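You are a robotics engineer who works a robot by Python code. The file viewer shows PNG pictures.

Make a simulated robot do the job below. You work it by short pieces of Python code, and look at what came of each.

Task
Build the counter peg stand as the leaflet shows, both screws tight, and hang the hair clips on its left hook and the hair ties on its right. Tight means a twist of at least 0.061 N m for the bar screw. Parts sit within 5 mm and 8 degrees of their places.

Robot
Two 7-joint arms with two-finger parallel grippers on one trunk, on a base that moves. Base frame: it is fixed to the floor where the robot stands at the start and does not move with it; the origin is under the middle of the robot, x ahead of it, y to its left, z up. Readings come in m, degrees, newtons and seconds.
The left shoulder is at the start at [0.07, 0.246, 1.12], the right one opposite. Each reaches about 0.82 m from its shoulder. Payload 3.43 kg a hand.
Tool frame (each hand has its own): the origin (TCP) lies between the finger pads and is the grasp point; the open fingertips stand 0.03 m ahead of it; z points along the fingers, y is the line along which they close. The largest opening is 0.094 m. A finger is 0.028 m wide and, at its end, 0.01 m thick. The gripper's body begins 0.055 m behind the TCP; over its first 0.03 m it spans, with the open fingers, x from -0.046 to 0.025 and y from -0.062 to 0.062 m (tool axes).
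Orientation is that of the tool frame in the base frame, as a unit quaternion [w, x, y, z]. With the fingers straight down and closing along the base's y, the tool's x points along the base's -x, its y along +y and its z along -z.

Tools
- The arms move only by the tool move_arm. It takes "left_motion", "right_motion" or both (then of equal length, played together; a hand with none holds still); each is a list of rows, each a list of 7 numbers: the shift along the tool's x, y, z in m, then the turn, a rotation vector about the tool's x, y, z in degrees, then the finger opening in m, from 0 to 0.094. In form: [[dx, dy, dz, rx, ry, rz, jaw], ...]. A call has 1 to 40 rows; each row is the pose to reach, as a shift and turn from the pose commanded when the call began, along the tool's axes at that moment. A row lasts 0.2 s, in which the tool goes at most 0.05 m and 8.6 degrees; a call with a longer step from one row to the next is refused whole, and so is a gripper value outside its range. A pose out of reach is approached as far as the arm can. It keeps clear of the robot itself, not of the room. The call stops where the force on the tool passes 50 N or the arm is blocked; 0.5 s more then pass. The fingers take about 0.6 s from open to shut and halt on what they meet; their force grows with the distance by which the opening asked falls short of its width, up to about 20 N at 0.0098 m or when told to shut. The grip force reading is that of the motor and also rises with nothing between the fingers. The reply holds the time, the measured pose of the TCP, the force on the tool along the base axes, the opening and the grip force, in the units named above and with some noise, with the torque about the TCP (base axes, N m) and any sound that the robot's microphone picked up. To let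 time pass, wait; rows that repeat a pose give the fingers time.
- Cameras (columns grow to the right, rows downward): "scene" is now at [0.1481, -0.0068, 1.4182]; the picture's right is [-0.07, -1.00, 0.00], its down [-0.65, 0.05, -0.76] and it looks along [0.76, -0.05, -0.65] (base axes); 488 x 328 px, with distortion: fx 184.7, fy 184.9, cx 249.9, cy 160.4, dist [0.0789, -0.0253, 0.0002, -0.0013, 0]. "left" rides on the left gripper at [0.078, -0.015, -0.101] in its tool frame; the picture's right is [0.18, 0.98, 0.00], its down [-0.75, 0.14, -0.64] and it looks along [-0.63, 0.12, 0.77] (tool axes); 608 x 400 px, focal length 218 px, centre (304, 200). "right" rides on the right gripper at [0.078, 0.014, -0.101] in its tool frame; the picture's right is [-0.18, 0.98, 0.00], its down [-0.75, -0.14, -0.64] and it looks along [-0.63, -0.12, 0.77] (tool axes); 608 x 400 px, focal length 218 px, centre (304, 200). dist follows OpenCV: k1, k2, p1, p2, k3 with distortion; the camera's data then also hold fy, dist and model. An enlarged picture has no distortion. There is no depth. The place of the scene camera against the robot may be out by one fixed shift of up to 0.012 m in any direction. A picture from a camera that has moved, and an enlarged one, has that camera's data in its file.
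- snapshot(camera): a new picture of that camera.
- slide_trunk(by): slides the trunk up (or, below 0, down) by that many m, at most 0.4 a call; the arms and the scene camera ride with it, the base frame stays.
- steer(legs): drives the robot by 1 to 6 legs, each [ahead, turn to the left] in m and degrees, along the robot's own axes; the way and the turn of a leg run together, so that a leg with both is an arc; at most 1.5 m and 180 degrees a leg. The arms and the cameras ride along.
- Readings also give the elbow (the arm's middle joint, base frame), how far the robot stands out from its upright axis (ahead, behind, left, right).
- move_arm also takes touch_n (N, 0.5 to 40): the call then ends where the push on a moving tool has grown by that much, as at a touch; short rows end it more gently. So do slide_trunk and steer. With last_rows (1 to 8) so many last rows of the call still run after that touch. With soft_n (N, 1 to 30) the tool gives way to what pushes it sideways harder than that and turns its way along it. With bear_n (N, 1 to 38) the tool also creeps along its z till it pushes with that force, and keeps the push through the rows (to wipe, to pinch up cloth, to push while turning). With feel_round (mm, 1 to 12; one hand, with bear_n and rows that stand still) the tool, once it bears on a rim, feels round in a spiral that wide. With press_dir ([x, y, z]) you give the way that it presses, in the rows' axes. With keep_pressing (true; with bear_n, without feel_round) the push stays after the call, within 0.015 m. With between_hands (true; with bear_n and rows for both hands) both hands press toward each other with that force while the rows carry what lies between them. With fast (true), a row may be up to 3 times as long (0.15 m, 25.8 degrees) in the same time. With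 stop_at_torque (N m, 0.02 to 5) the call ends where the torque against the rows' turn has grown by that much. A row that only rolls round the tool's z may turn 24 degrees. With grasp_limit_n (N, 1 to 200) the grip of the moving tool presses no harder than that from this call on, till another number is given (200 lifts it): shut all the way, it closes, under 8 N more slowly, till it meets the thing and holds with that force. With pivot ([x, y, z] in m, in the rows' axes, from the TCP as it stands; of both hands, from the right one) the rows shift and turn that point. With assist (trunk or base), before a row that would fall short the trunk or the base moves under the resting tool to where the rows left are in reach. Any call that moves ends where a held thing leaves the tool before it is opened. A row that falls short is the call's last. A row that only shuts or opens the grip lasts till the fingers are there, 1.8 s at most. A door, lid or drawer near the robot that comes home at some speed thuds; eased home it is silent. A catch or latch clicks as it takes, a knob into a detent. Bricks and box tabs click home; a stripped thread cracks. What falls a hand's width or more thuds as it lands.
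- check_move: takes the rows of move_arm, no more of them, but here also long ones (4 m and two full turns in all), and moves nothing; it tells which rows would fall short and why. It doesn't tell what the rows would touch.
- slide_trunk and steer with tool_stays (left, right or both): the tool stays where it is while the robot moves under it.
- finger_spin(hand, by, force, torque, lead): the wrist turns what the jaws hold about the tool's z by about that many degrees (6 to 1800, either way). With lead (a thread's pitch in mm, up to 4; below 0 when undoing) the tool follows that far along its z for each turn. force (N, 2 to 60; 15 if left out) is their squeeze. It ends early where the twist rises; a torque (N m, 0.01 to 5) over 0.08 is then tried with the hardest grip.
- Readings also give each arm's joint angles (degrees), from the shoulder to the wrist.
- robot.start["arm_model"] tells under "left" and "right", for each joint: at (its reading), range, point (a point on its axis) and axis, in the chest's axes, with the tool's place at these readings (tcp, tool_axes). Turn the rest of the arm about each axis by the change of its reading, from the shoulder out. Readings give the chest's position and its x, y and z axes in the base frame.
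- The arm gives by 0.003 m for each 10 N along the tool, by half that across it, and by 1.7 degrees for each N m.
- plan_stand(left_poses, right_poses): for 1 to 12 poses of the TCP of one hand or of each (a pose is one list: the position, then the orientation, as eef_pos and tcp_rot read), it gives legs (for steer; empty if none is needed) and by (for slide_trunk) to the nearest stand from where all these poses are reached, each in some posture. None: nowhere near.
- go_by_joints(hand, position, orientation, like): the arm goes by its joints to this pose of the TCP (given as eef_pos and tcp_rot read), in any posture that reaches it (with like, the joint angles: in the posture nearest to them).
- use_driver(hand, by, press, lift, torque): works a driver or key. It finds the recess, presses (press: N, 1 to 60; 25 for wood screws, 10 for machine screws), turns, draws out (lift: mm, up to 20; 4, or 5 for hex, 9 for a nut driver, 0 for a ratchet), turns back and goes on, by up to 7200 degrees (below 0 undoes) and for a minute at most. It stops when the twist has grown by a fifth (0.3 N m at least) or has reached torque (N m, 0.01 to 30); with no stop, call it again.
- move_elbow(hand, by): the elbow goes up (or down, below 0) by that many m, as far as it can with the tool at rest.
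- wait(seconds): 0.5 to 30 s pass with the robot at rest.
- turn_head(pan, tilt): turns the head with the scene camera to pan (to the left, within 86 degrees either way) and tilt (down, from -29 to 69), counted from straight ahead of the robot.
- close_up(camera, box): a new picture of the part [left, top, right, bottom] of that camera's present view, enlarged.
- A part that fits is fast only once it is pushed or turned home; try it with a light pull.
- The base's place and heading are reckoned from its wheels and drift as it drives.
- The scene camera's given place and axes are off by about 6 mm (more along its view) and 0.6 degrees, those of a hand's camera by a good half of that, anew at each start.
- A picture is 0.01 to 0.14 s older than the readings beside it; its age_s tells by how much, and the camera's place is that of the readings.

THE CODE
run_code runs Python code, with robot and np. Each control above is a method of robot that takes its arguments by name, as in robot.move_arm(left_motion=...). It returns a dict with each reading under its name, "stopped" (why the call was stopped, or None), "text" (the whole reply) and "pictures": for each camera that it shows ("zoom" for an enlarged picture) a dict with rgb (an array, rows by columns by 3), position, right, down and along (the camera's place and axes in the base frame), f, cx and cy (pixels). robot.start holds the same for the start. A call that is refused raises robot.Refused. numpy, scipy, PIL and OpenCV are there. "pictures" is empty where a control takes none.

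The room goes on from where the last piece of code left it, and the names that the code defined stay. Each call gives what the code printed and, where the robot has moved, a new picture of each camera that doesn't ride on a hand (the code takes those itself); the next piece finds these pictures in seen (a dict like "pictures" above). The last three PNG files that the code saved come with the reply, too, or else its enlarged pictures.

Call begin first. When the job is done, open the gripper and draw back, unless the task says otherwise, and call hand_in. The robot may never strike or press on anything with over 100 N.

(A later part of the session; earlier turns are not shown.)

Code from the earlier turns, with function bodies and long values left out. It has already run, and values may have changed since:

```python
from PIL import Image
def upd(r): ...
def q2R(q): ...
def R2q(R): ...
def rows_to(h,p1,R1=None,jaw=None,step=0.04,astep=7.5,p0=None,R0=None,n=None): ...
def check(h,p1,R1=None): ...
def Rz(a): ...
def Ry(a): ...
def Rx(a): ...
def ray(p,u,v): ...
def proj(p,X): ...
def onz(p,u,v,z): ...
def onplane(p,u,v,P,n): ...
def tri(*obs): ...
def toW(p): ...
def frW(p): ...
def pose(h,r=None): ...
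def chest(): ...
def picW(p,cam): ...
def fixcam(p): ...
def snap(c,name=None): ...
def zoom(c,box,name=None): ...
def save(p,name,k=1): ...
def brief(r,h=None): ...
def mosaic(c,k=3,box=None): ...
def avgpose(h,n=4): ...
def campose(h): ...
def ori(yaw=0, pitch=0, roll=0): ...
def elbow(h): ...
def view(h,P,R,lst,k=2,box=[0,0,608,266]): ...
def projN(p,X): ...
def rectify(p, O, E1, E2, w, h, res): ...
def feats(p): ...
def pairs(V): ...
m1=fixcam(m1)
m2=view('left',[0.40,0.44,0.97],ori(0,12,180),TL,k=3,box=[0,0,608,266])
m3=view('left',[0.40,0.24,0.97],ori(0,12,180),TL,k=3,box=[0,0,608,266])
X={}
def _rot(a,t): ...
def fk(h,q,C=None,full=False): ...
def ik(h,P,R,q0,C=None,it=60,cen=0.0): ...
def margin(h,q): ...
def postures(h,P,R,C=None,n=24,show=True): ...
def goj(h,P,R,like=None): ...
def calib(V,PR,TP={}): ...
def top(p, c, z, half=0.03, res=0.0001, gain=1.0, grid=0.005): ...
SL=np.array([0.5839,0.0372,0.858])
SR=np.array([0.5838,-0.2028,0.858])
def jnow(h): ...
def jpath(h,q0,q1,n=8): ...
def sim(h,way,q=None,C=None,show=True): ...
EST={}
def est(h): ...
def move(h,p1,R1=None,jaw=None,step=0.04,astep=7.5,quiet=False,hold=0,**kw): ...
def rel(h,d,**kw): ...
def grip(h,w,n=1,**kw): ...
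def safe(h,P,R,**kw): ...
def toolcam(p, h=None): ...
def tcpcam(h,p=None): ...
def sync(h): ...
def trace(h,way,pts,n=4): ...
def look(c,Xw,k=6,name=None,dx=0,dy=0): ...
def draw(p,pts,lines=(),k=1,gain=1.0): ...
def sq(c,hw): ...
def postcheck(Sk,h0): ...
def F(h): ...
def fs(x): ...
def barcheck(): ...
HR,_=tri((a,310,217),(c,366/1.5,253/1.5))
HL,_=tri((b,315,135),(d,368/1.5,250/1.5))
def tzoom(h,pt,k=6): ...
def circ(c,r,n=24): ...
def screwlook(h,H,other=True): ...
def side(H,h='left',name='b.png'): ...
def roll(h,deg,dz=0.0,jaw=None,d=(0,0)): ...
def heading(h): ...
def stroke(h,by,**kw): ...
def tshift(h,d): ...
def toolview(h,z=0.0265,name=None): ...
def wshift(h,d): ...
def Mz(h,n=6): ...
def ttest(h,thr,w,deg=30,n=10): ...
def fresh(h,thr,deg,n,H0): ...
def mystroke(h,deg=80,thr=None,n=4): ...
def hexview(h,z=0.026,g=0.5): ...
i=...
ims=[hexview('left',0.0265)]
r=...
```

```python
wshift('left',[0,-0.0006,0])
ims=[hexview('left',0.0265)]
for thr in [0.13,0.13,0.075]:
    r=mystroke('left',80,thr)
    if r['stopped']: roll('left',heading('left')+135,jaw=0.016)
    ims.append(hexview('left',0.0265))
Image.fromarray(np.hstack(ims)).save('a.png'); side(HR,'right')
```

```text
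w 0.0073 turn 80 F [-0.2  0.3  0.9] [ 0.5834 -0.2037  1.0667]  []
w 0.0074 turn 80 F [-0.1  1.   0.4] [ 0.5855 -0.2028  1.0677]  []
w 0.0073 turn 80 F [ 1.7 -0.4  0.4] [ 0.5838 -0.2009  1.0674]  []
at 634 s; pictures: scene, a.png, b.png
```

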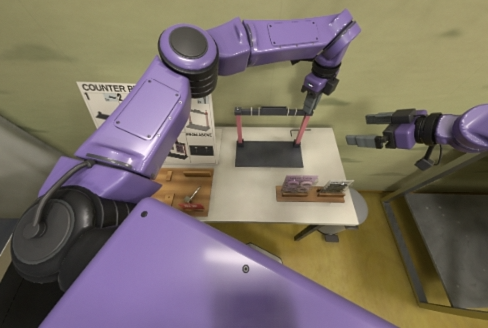

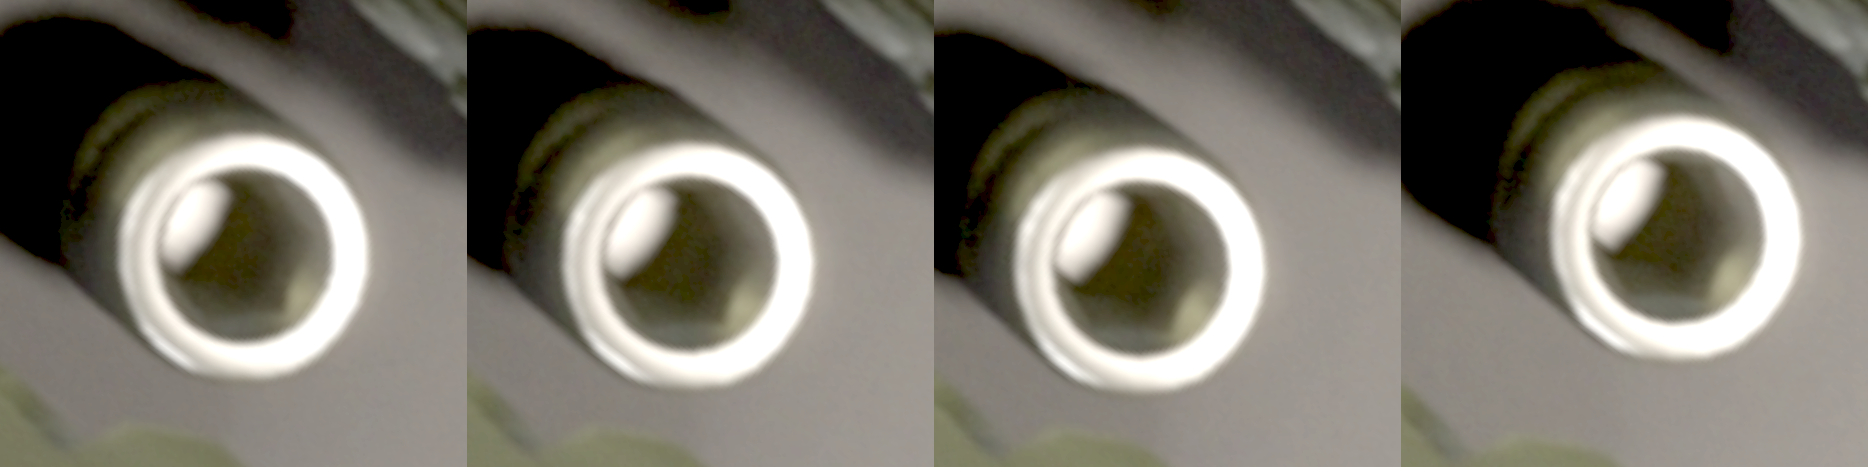

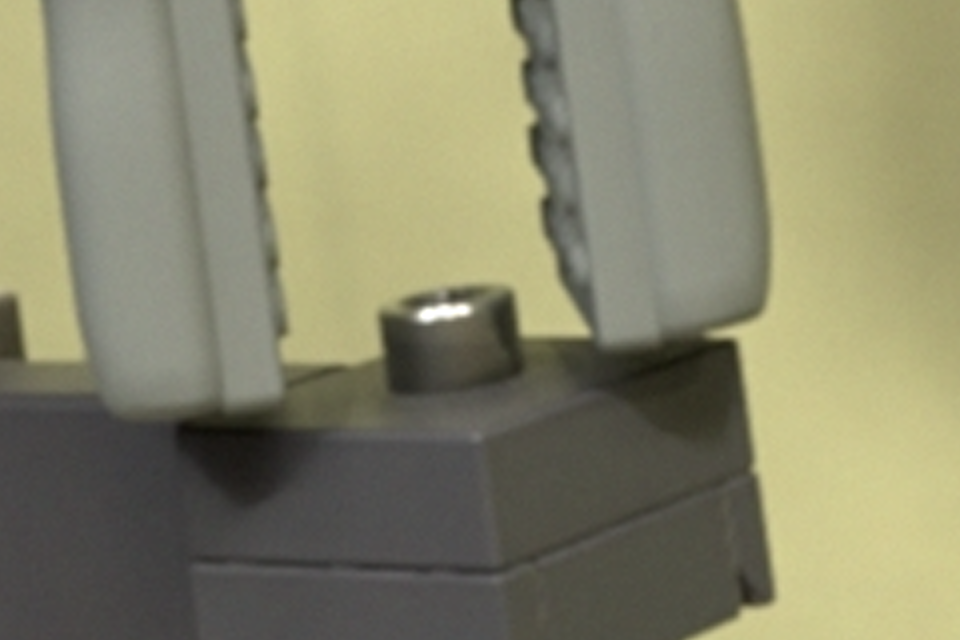

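```python
def probe(h,thr,H0,deg=80,n=4):
    roll(h,heading(h)-H0,jaw=0.016)
    upd(robot.move_arm(**{h+'_motion':[[0,0,0,0,0,0,0.0]]})); upd(robot.wait(seconds=1.0))
    r=ttest(h,thr,0.0,deg,n)
    upd(robot.move_arm(**{h+'_motion':[[0,0,0,0,0,0,0.016]]})); return r
ims=[hexview('left',0.0265)]
for thr,H0,dg in [(0.065,-55,80),(0.065,-75,60),(0.07,-90,48),(0.075,-55,80)]:
    probe('left',thr,H0,dg,4 if dg>60 else 3 if dg>48 else 2)
roll('left',heading('left')+135,jaw=0.016)
ims.append(hexview('left',0.0265))
Image.fromarray(np.hstack(ims)).save('a.png'); side(HR,'right')
```

```text
0.065 turned 43.0 M [0.01, 0.01, 0.03] F [-0.  -0.5  1.4] stopped in row 3 (left hand): the torque grew by the amount asked; the commanded pose is now the measured one
0.065 turned 22.6 M [0.01, -0.01, 0.0] F [-1.  -0.2  0.4] stopped in row 3 (left hand): the torque grew by the amount asked; the commanded pose is now the measured one
0.07 turned 10.0 M [0.0, -0.02, 0.02] F [-0.8  0.2  0. ] stopped in row 2 (left hand): the torque grew by the amount asked; the commanded pose is now the measured one
0.075 turned 46.3 M [-0.05, 0.0, 0.05] F [-0.8  0.5 -0.5] stopped in row 3 (left hand): the torque grew by the amount asked; the commanded pose is now the measured one
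at 653 s; pictures: scene, a.png, b.png
```

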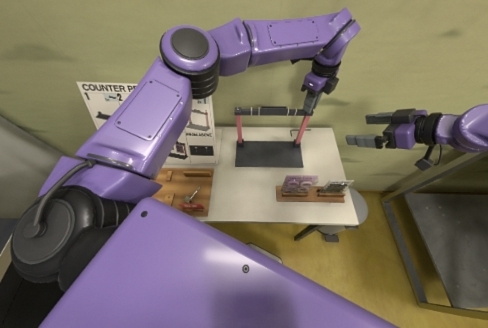

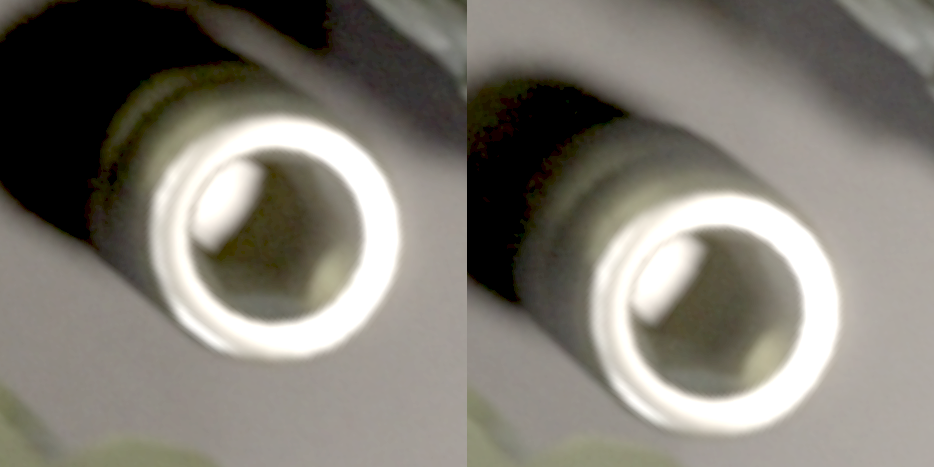

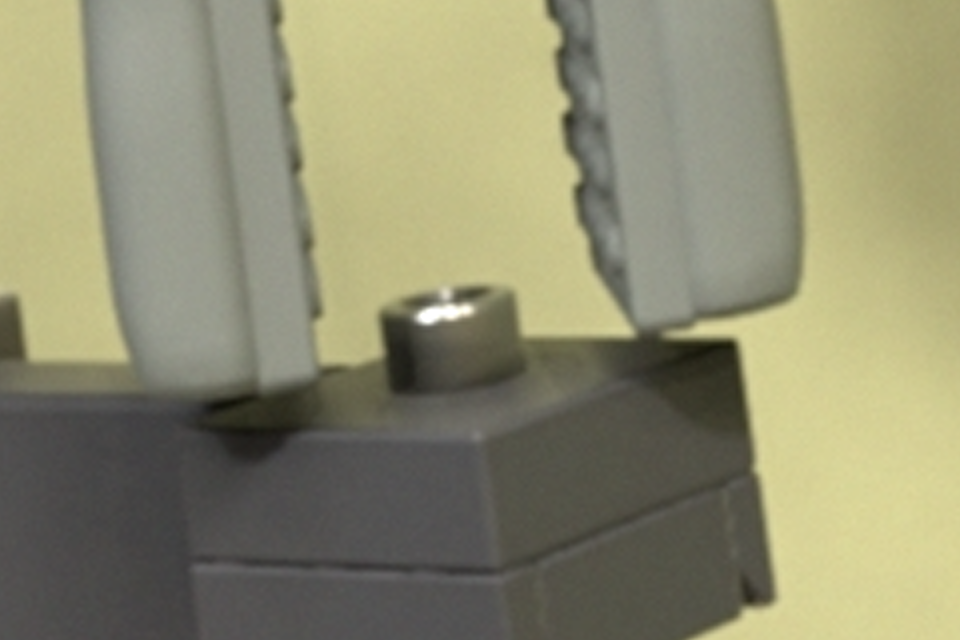

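```python
EST.clear(); sync('left')
rel('left',[0,0,0.014],step=0.007)
P,R=est('left')
safe('left',[0.53,-0.17,1.083],R,step=0.02)
safe('left',[0.53,0.0,1.10],R)
safe('left',[0.584,0.038,1.088],R,step=0.02,hold=2); sync('left')
safe('right',[0.47,-0.12,1.085],ori(50,50,0),hold=1)
P,R=est('left'); z=P[2]-1.0412
k,tc=tzoom('left',[0,0,0.04]); Image.fromarray(draw(tc,[[0,0,z]],circ([0,0,z],0.00425),k=2,gain=1.6)).save('a.png')
```

```text
sync [ 0.5868 -0.2001  1.0686] [ 0.5869 -0.2013  1.0691]
left pos [ 0.5861 -0.2007  1.0818] x [ 0.709  0.705 -0.012] z [-0.014 -0.002 -1.   ] F [-0.3 -0.1 -0.1] M [0.02 0.03 0.01] w 0.0163 g 0.1 J [103.  10.  72.  55.  78. 102.  80.]
left pos [ 0.5284 -0.1734  1.0829] x [ 0.71   0.705 -0.01 ] z [-0.013 -0.002 -1.   ] F [0.  0.6 0.1] M [-0.02 -0.01  0.02] w 0.0163 g 0.1 J [106.  21.  74.  79.  77. 100.  94.]
   elbow [0.45 0.15 1.31]
left pos [0.5291 0.0039 1.1016] x [ 0.711  0.703 -0.014] z [-0.012 -0.008 -1.   ] F [ 0.3  0.4 -0.5] M [0.03 0.01 0.01] w 0.0163 g 0.0 J [116.  54.  68. 108.  73. 103.  88.]
   elbow [0.42 0.32 1.31]
left pos [0.5852 0.0353 1.0876] x [ 0.71   0.705 -0.007] z [-0.016  0.006 -1.   ] F [0.2 0.2 0.6] M [ 0.02 -0.01 -0.01] w 0.0163 g 0.0 J [115.  55.  65.  99.  72. 102.  78.]
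   elbow [0.42 0.32 1.3 ]
sync [0.5852 0.0353 1.0876] [0.5855 0.0346 1.0879]
right pos [ 0.4727 -0.1182  1.0829] x [-0.416 -0.488 -0.767] z [ 0.489  0.591 -0.642] F [-0.3  0.3 -0.3] M [-0.    0.02  0.01] w 0.0939 g 0.1 J [126.  16.  48. 107. -15.  -8. -45.]
   elbow [ 0.16 -0.41  1.39]
at 660 s; pictures: scene, a.png
```

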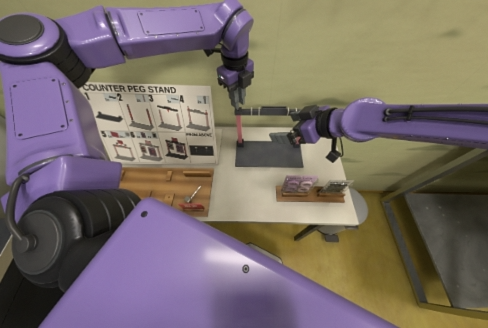

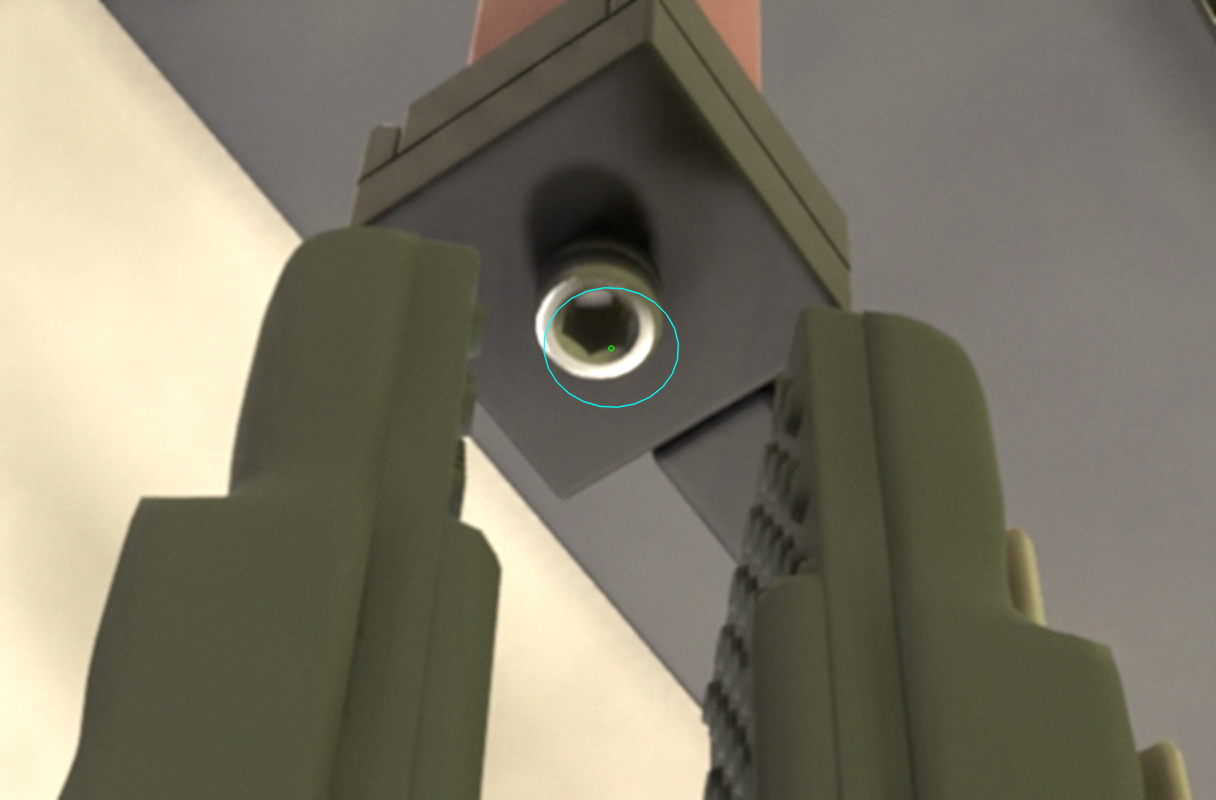

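```python
h_t=onz(tc,299,164,z); Hw=P+R@h_t; print(h_t,Hw)
move('left',[Hw[0],Hw[1],1.075],ori(-135,0,0),step=0.004,hold=2)
r=rel('left',[0,0,-0.012],step=0.001,touch_n=2.0); sync('left')
wshift('left',[0,0,0.0014])
side(HL,'right'); Image.fromarray(hexview('left',0.0265)).save('a.png')
```

```text
[ 0.0013 -0.0011  0.0466] [0.5848 0.0369 1.0412]
left pos [0.5843 0.0367 1.0719] x [ 0.71   0.705 -0.003] z [-0.001 -0.003 -1.   ] F [-0.5 -0.4 -0.4] M [-0.02  0.05 -0.01] w 0.0163 g 0.0 J [114.  56.  65. 100.  72. 100.  79.]
left pos [0.5834 0.0366 1.0656] x [ 0.71   0.705 -0.003] z [-0.001 -0.003 -1.   ] F [-0.2 -0.1 -1.2] M [ 0.02 -0.03  0.01] w 0.0167 g 0.2 J [113.  56.  65. 100.  72.  98.  80.]
STOPPED: stopped in row 11 (left hand): the force on the tool changed by as much as was asked; the commanded pose now lies on the row's line, as far along as the tool got
  > stopped in row 11 (left hand): the force on the tool changed by as much as was asked; the commanded pose now lies on the row's line, as far along as the tool got
sync [0.5834 0.0366 1.0656] [0.5841 0.0361 1.066 ]
at 666 s; pictures: scene, b.png, a.png
```

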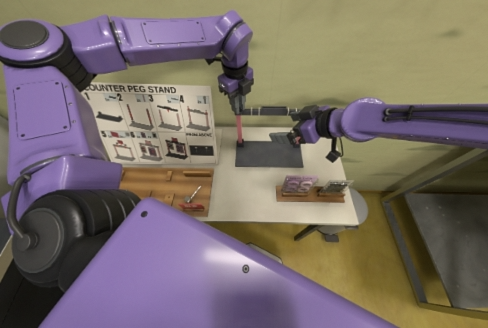

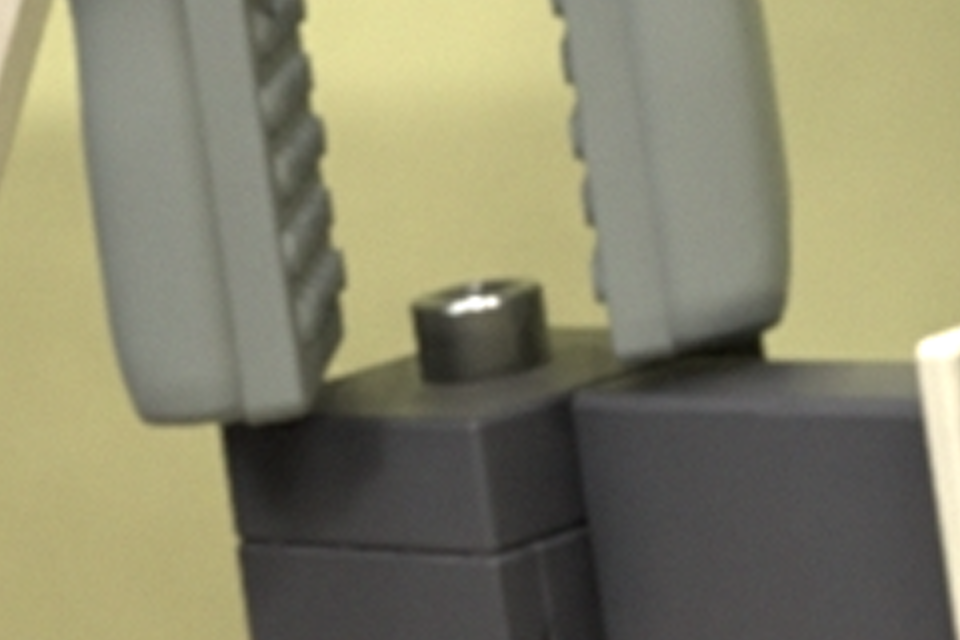

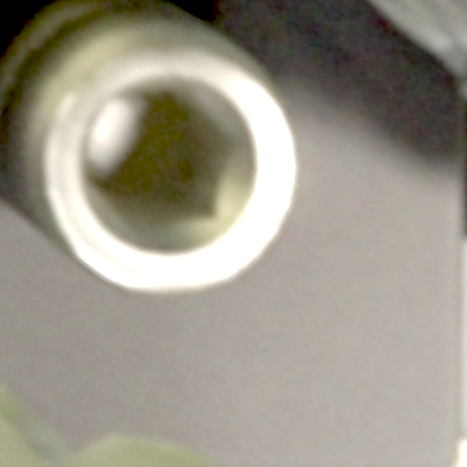

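```python
wshift('left',[0.0017,0.0017,0.0005])
ims=[hexview('left',0.0265)]
for i in range(3): mystroke('left',80,0.13)
ims.append(hexview('left',0.0265))
for thr,H0,dg in [(0.07,-55,80),(0.07,-75,60)]: probe('left',thr,H0,dg,4 if dg>60 else 3)
roll('left',heading('left')+135,jaw=0.016)
ims.append(hexview('left',0.0265))
Image.fromarray(np.hstack(ims)).save('a.png'); side(HL,'right')
```

```text
w 0.007 turn 80 F [-0.6  0.6  0.7] [0.5861 0.0369 1.0681]  []
w 0.0075 turn 80 F [-0.2 -0.2  3.4] [0.5858 0.0371 1.0655]  []
w 0.0075 turn 80 F [ 0.  -0.3  1.4] [0.5842 0.0351 1.0662]  []
0.07 turned 52.9 M [-0.02, 0.01, 0.04] F [-0.3 -0.3  0.4] stopped in row 4 (left hand): the torque grew by the amount asked; the commanded pose is now the measured one
0.07 turned 27.2 M [-0.02, 0.0, 0.0] F [-0.4 -0.2  0. ] stopped in row 3 (left hand): the torque grew by the amount asked; the commanded pose is now the measured one
at 688 s; pictures: scene, a.png, b.png
```

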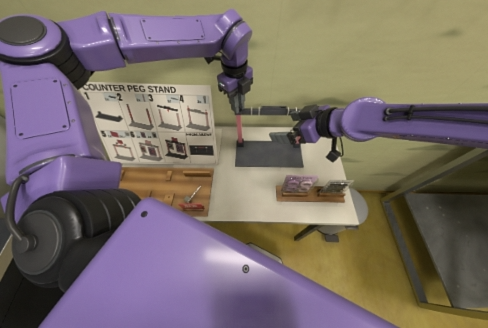

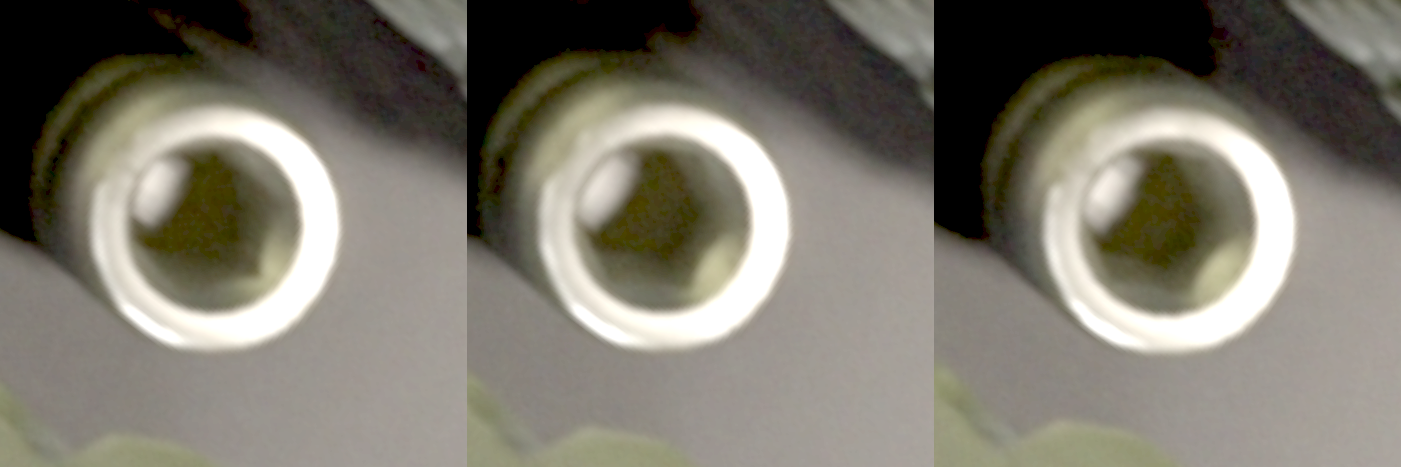

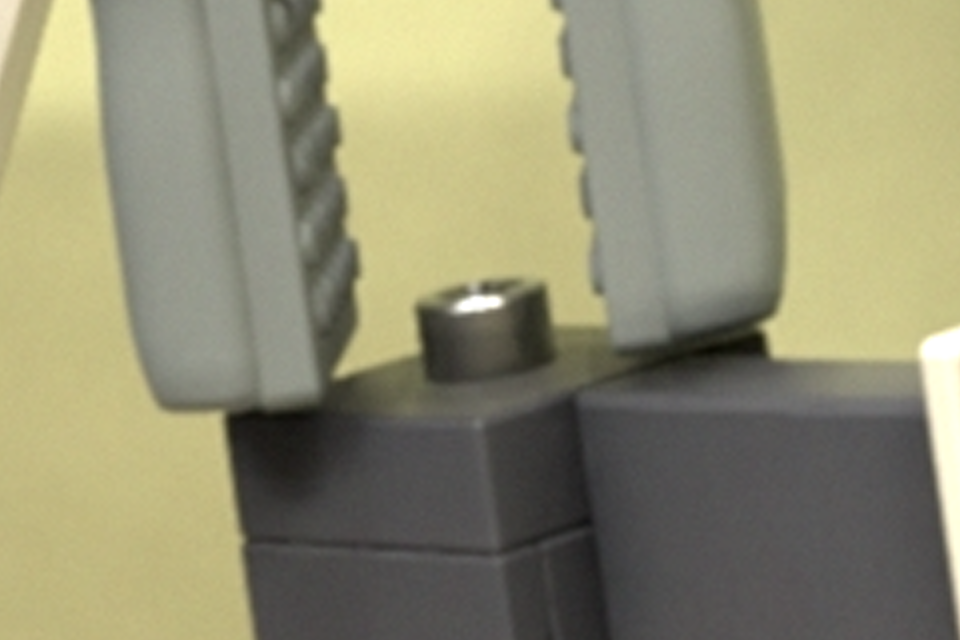

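```python
EST.clear(); sync('left')
rel('left',[0,0,0.03],step=0.01)
safe('right',[0.36,-0.30,1.12],ori(30,25,0))
safe('left',[0.47,0.0,1.12],ori(-114,0,0))
r=upd(robot.steer(legs=[[0,24.6]])); brief(r); print(r['robot x, y, heading']); EST.clear()
c=look('scene',[0.584,-0.08,0.93],k=3); Image.fromarray(draw(c,[HL,HR,SL,SR,[0.4801,0.0575,0.827],[0.4788,-0.2220,0.827]],k=2,gain=1.4)).save('a.png')
```

```text
sync [0.5843 0.0386 1.0683] [0.5848 0.0375 1.0688]
left pos [0.5859 0.0363 1.096 ] x [ 0.71   0.705 -0.003] z [-0.004  0.    -1.   ] F [0.  0.9 1. ] M [ 0.01  0.02 -0.02] w 0.0153 g 0.1 J [119.  55.  62.  99.  74. 101.  78.]
right pos [ 0.359  -0.3017  1.1195] x [-0.782 -0.453 -0.428] z [ 0.368  0.218 -0.904] F [ 0.1 -0.4 -0.4] M [-0.01  0.03  0.02] w 0.0939 g 0.1 J [163.  20.  19. 125.  -7. -31. -26.]
   elbow [ 0.02 -0.38  1.49]
left pos [ 0.4689 -0.0022  1.1213] x [0.402 0.916 0.   ] z [ 0.  0. -1.] F [-0.   0.1  0.2] M [0.01 0.   0.  ] w 0.0153 g 0.1 J [122.  55.  69. 119.  75. 104. 118.]
   elbow [0.41 0.33 1.32]
left pos [0.4287 0.1927 1.12  ] x [-0.014  1.    -0.001] z [-0.001 -0.001 -1.   ] F [-0.9 -0.2 -0.6] M [-0.01  0.01 -0.02] w 0.0153 g 0.0 J [122.  55.  69. 119.  75. 104. 118.]
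right pos [ 0.4535 -0.1246  1.1192] x [-0.524 -0.738 -0.425] z [ 0.244  0.348 -0.905] F [0.9 0.6 0.1] M [-0.02  0.02 -0.02] w 0.0939 g 0.1 J [163.  20.  19. 125.  -6. -31. -25.]
[0.1838, -0.1457, -6.0]
at 695 s; pictures: scene, a.png
```

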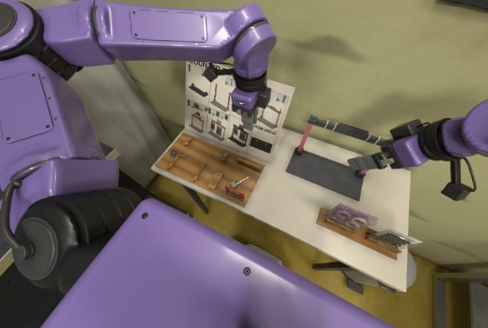

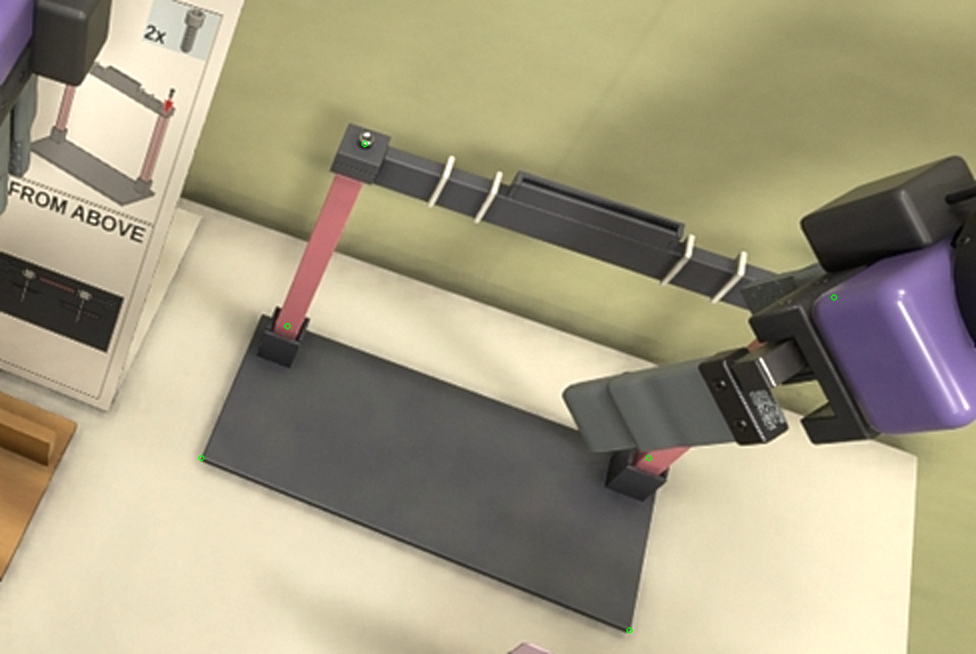

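```python
safe('right',[0.42,-0.30,1.10],ori(45,30,0))
H2=np.array([0.358,0.503,0.84]); H1=np.array([0.335,0.215,0.845])
safe('left',[0.37,0.33,1.0],ori(-90,0,0),jaw=0.094)
safe('left',[0.36,0.40,0.93],ori(-90,0,0),hold=2)
v1=look('left',H2+[0,-0.01,0],k=4); v1b=look('left',H1,k=6)
safe('left',[0.35,0.47,0.93],ori(180,0,0),hold=2)
v2=look('left',H2+[0,-0.01,0],k=4)
Image.fromarray(draw(v1,[X['hook2tip'],X['hook2root']],k=2,gain=1.3)).save('a.png'); Image.fromarray(draw(v2,[X['hook2tip'],X['hook2root']],k=2,gain=1.3)).save('b.png'); Image.fromarray(draw(v1b,[],k=2,gain=1.3)).save('c.png')
```

```text
right pos [ 0.4194 -0.2973  1.1005] x [-0.611 -0.61  -0.504] z [ 0.356  0.357 -0.864] F [0.4 0.4 1. ] M [-0.    0.02  0.  ] w 0.0939 g 0.0 J [162. 105.  29. 132. -61. -92.  19.]
   elbow [ 0.08 -0.53  1.17]
left pos [0.3675 0.33   0.9994] x [-0.003  1.    -0.004] z [-0.001 -0.004 -1.   ] F [0.3 0.3 1.2] M [ 0.   -0.02  0.02] w 0.094 g 0.1 J [120.  89.  52. 132.  54. 101. 102.]
   elbow [0.11 0.54 1.23]
left pos [0.3609 0.4031 0.9309] x [0.007 1.    0.   ] z [ 0.003  0.    -1.   ] F [0.  0.6 0.9] M [0.   0.   0.05] w 0.094 g 0.1 J [115.  98.  46. 124.  49.  92.  92.]
   elbow [0.06 0.54 1.21]
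left pos [0.3517 0.4692 0.9308] x [ 1.     0.005 -0.   ] z [-0.     0.008 -1.   ] F [0.3 0.4 0.9] M [ 0.02  0.02 -0.01] w 0.094 g 0.2 J [108. 104.  56. 118.  50.  92. -10.]
   elbow [0.03 0.53 1.2 ]
at 702 s; pictures: scene, a.png, b.png, c.png
```

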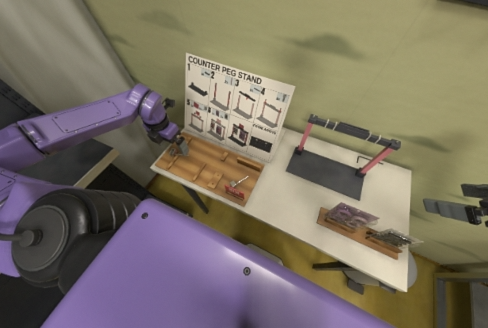

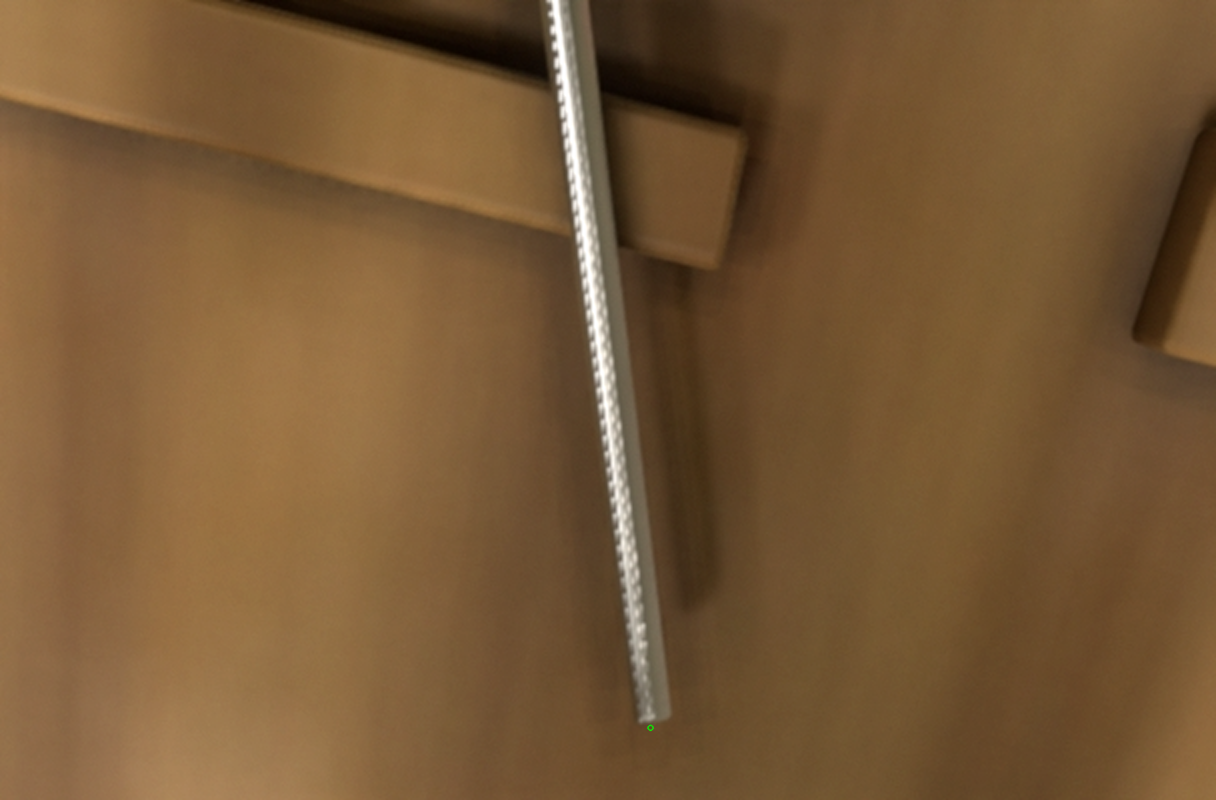

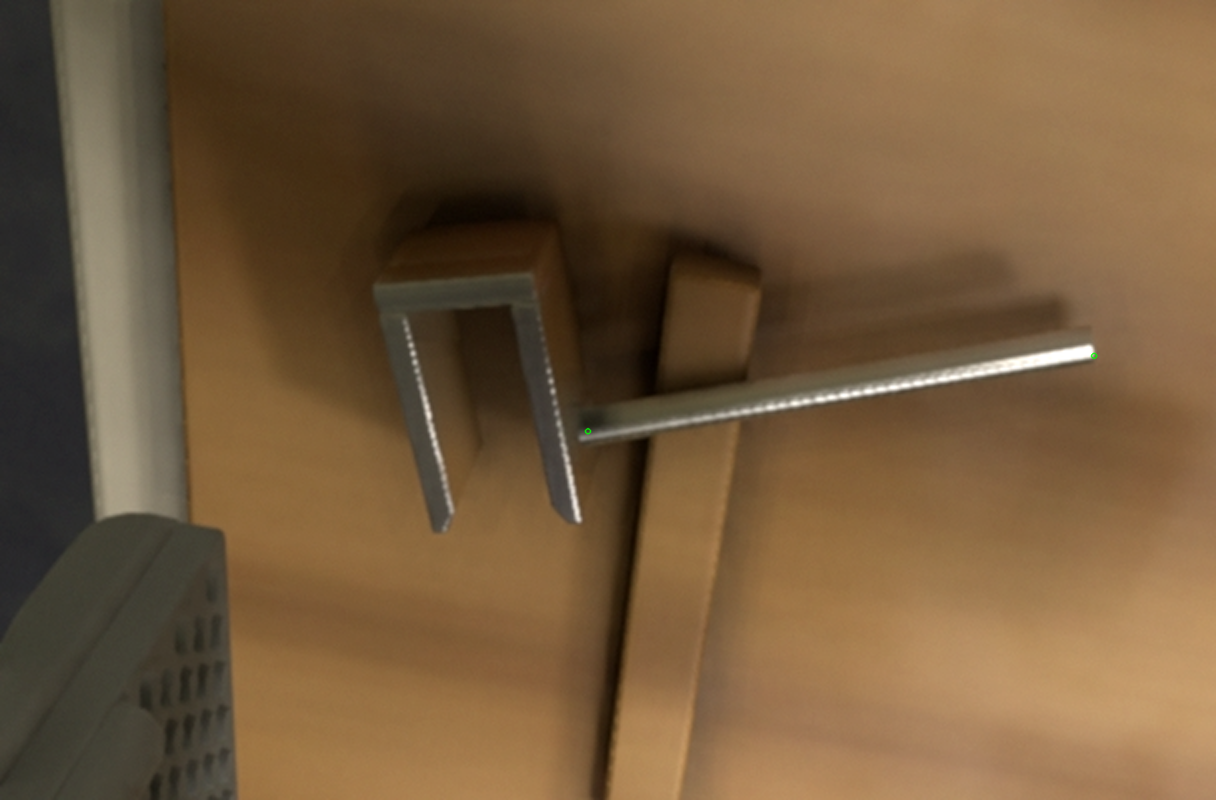

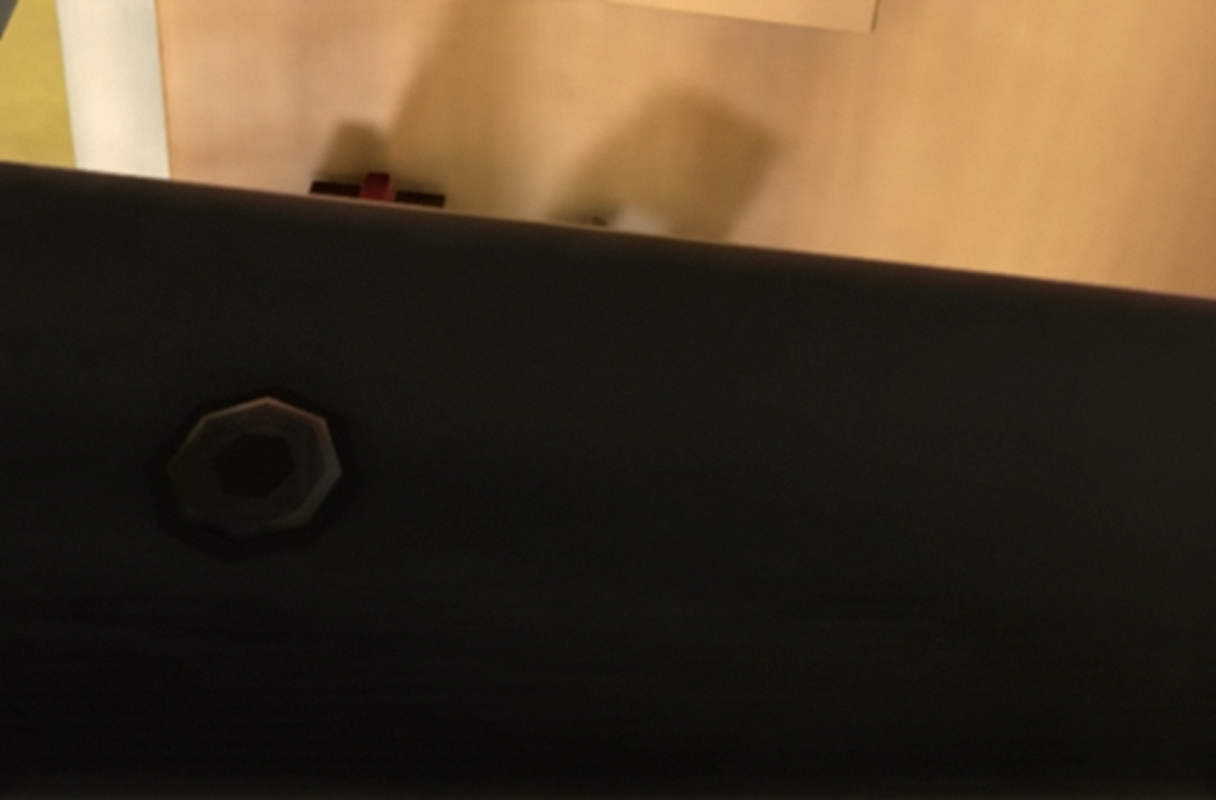

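```python
print(tri((v2,374/2,284/2),(m1,1241,407)),tri((v2,533/2,272/2),(m1,1204,409),(m2,709,483)),tri((v2,582/2,523/2),(m2,724,546),(m3,154,465)),tri((v2,436/2,532/2),(m2,683,549),(m3,110,470)))
zt=0.849
cs=[onz(v2,u/2,v/2,zt) for u,v in [(374,284),(533,272),(582,523),(433,532),(405,314),(511,306),(553,506),(453,513)]]
for c_ in cs: print(c_)
print('depth',np.linalg.norm(cs[0]-cs[1]),'height',np.linalg.norm(cs[1]-cs[2]),np.linalg.norm(cs[0]-cs[3]),'gap',np.linalg.norm(cs[4]-cs[5]))
u2=(cs[1]-cs[2])+(cs[0]-cs[3]); u2/=np.linalg.norm(u2); f2=(cs[1]-cs[0])+(cs[2]-cs[3]); f2/=np.linalg.norm(f2)
print('up yaw',np.degrees(np.arctan2(u2[1],u2[0])),'front yaw',np.degrees(np.arctan2(f2[1],f2[0])))
tip=tri((v2,1091/2,345/2),(v1,654/2,719/2)); print(tip); root=onz(v2,580/2,424/2,0.839); print(root)
top=(cs[0]+cs[1])/2
print('root rel',(root-top)@u2,(root-top)@f2,'tip rel',(tip[0]-top)@u2,(tip[0]-top)@f2)
print('peg dia',np.linalg.norm(onz(v2,1088/2,326/2,0.839)-onz(v2,1095/2,362/2,0.839)))
print('rail',[onz(v2,u/2,v/2,0.8365) for u,v in [(672,258),(760,288),(610,790),(678,790)]])
```

```text
(array([0.3689, 0.5169, 0.8483]), array([0., 0.])) (array([0.3727, 0.5007, 0.8487]), array([0.7, 0.5, 0.9])) (array([0.3474, 0.4936, 0.8483]), array([0.3, 0.3, 0.1])) (array([0.343 , 0.5095, 0.8477]), array([0.4, 0.5, 0.2]))
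[0.3692 0.5167 0.849 ]
[0.3734 0.501  0.849 ]
[0.3476 0.4938 0.849 ]
[0.3434 0.51   0.849 ]
[0.3668 0.5136 0.849 ]
[0.3696 0.503  0.849 ]
[0.349  0.4971 0.849 ]
[0.346  0.5079 0.849 ]
depth 0.016284967533587134 height 0.02682896881834897 0.02668296859412273 gap 0.010982547942390562
up yaw 15.145567230558234 front yaw -75.17578413622786
(array([0.3734, 0.4416, 0.8371]), array([0.1, 0.1]))
[0.3545 0.4959 0.839 ]
root rel -0.01957344450308395 0.008289751924992006 tip rel -0.01560891189548444 0.06561659725996422
peg dia 0.0040326082969148296
rail [array([0.3735, 0.488 , 0.8365]), array([0.3722, 0.4783, 0.8365]), array([0.305 , 0.4879, 0.8365]), array([0.3067, 0.4791, 0.8365])]
at 702 s; pictures: none, as the robot has not moved
```

```python
Rh=ori(-165,0,0); G=np.array([0.3703,0.5086,0.869])
safe('left',G+[0,0,0.04],Rh,jaw=0.027,step=0.02,hold=2); sync('left')
safe('left',G+[0,0,0.014],Rh,step=0.006,hold=1); P,R=sync('left')
k,tc=tzoom('left',[0,0,0.035],k=5)
z=P[2]-0.8485
box=[[0.001,-0.0082,z],[0.001,0.0082,z],[-0.026,0.0082,z],[-0.026,-0.0082,z]]
Image.fromarray(draw(tc,[],list(zip(box,box[1:]+box[:1])),k=2,gain=1.5)).save('a.png')
```

```text
left pos [0.3713 0.51   0.9098] x [ 0.967  0.254 -0.002] z [-0.002 -0.002 -1.   ] F [-0.1 -0.7  0.2] M [ 0.02 -0.05  0.04] w 0.0273 g 0.0 J [110. 100.  51. 107.  56.  86.  -0.]
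   elbow [0.05 0.54 1.2 ]
sync [0.3713 0.51   0.9098] [0.3723 0.5083 0.9098]
left pos [0.3689 0.5097 0.8816] x [ 0.965  0.262 -0.004] z [-0.004 -0.003 -1.   ] F [0.2 0.6 0.4] M [-0.01 -0.    0.04] w 0.0273 g 0.1 J [110.  98.  46. 105.  58.  80.   3.]
   elbow [0.06 0.54 1.21]
sync [0.3689 0.5097 0.8816] [0.3697 0.5097 0.8821]
at 705 s; pictures: scene, a.png
```

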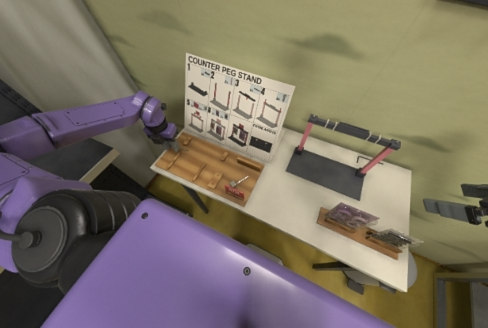

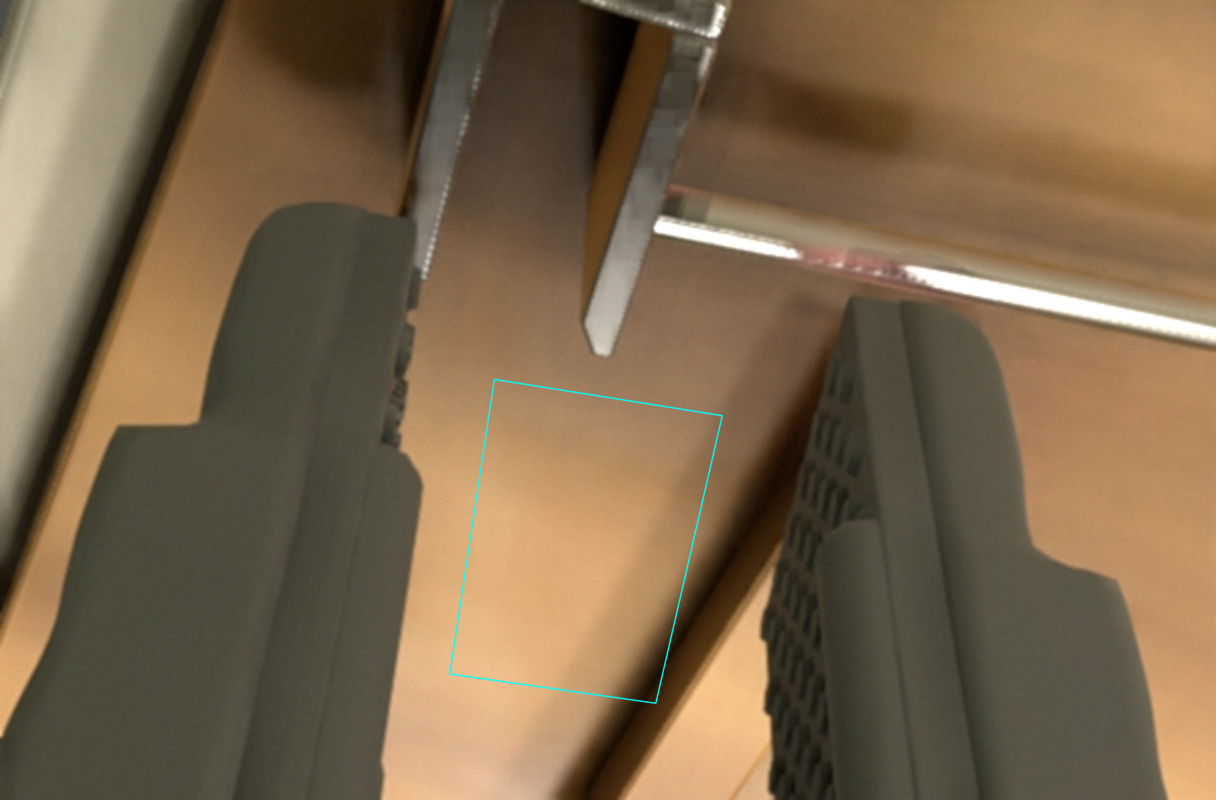

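```python
print(onz(k,612/2,356/2,0.8485),onz(tc,612/2,356/2,z),onz(k,657/2,212/2,0.839))
a=zoom('left',[150,0,454,200]); Image.fromarray(draw(a,cs+[X['hook2tip']],k=2,gain=1.4)).save('a.png')
c=look('scene',H2,k=6); Image.fromarray(draw(c,cs+[X['hook2tip']],k=2,gain=1.4)).save('b.png')
```

```text
[0.3736 0.5111 0.8485] [ 0.0044 -0.0004  0.0333] [0.3806 0.5109 0.839 ]
at 705 s; pictures: a.png, b.png
```

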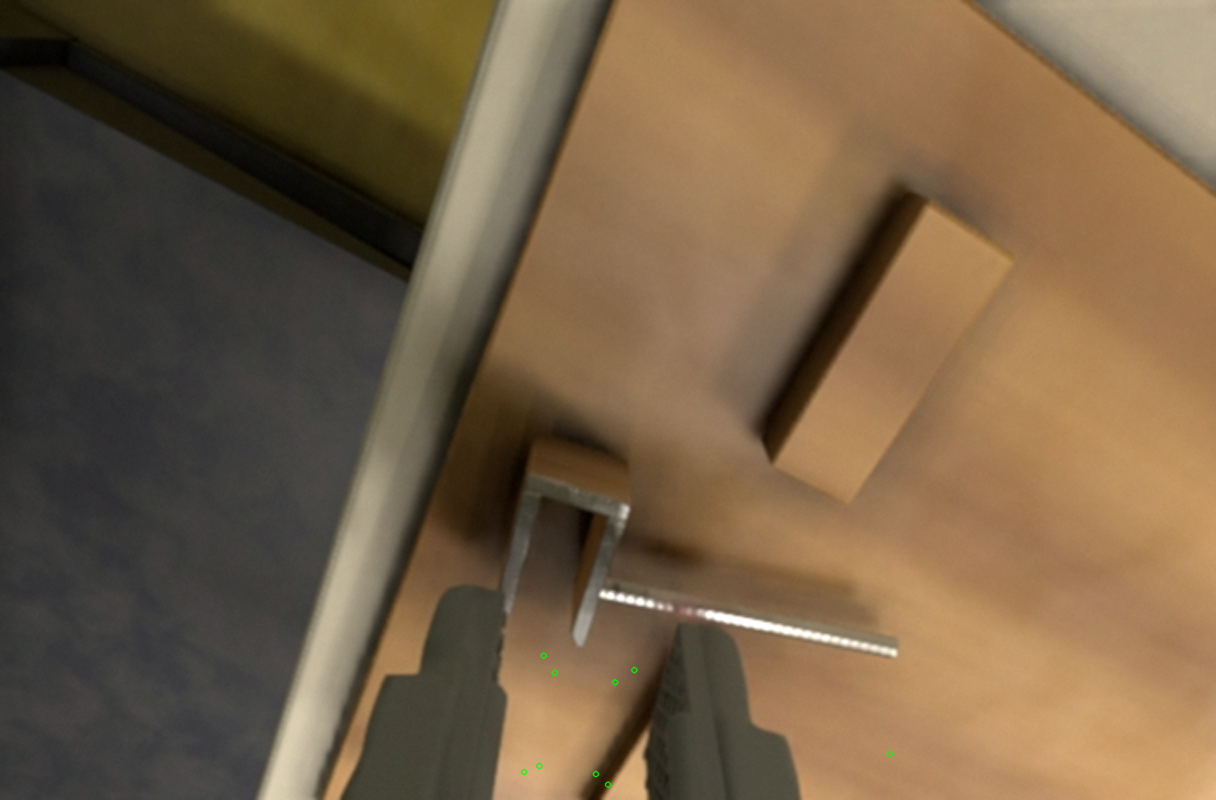

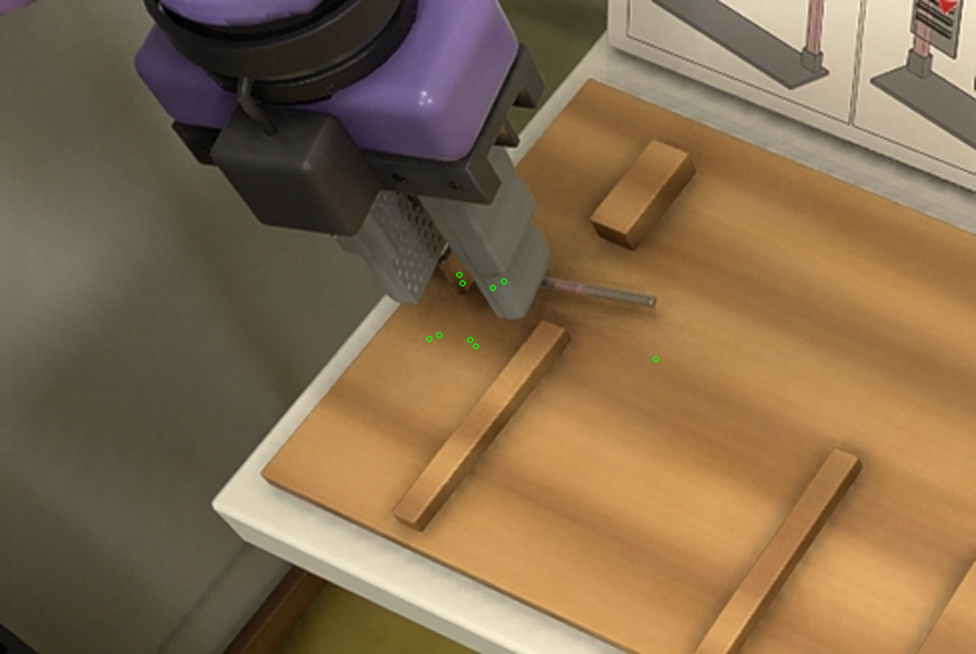

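```python
cs2=[onz(a,u/2,v/2,0.8485) for u,v in [(526,475),(630,506),(584,646)]]; print(cs2, np.linalg.norm(cs2[0]-cs2[1]),np.linalg.norm(cs2[2]-cs2[1]))
u2=cs2[1]-cs2[2]; f2=cs2[1]-cs2[0]; yu=np.degrees(np.arctan2(u2[1],u2[0])); yf=np.degrees(np.arctan2(f2[1],f2[0])); print(yu,yf)
tip=onz(a,897/2,647/2,0.838); root=onz(a,602/2,590/2,0.839); print(tip,root,np.degrees(np.arctan2(*(tip-root)[1::-1]))-4+90)
yaw=(yu+yf+90)/2; top=(cs2[0]+cs2[1])/2
Rh=ori(yaw-180,0,0); G=top-0.001*Rh[:,0]; G[2]=0.869; print(yaw,G)
safe('left',[*est('left')[0][:2],0.89],Rh,step=0.01)
safe('left',G+[0,0,0.016],Rh,step=0.01,hold=2); P,R=sync('left')
k,tc=tzoom('left',[0,0,0.035],k=5)
z=P[2]-0.8485
box=[[0.001,-0.0082,z],[0.001,0.0082,z],[-0.026,0.0082,z],[-0.026,-0.0082,z]]
Image.fromarray(draw(tc,[],list(zip(box,box[1:]+box[:1])),k=2,gain=1.5)).save('a.png')
```

```text
[array([0.3971, 0.5315, 0.8485]), array([0.3996, 0.515 , 0.8485]), array([0.3737, 0.5111, 0.8485])] 0.016697913358515816 0.02620028634520701
8.658708602252654 -81.08906825030644
[0.3936 0.455  0.838 ] [0.3804 0.5108 0.839 ] 9.290867034788334
8.78482017597311 [0.3974 0.5231 0.869 ]
left pos [0.3694 0.5075 0.8905] x [0.989 0.15  0.006] z [ 0.005  0.009 -1.   ] F [-0.5 -0.3 -0.2] M [-0.02 -0.   -0.03] w 0.0273 g 0.1 J [110.  99.  48. 106.  56.  82.  -4.]
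   elbow [0.06 0.54 1.2 ]
left pos [0.3965 0.5208 0.8859] x [0.988 0.152 0.004] z [ 0.003  0.008 -1.   ] F [-0.7 -1.2 -0.5] M [-0.    0.02 -0.01] w 0.0273 g 0.0 J [110.  92.  45.  99.  63.  77.  -4.]
   elbow [0.09 0.54 1.21]
sync [0.3965 0.5208 0.8859] [0.3964 0.5202 0.8857]
at 707 s; pictures: scene, a.png
```

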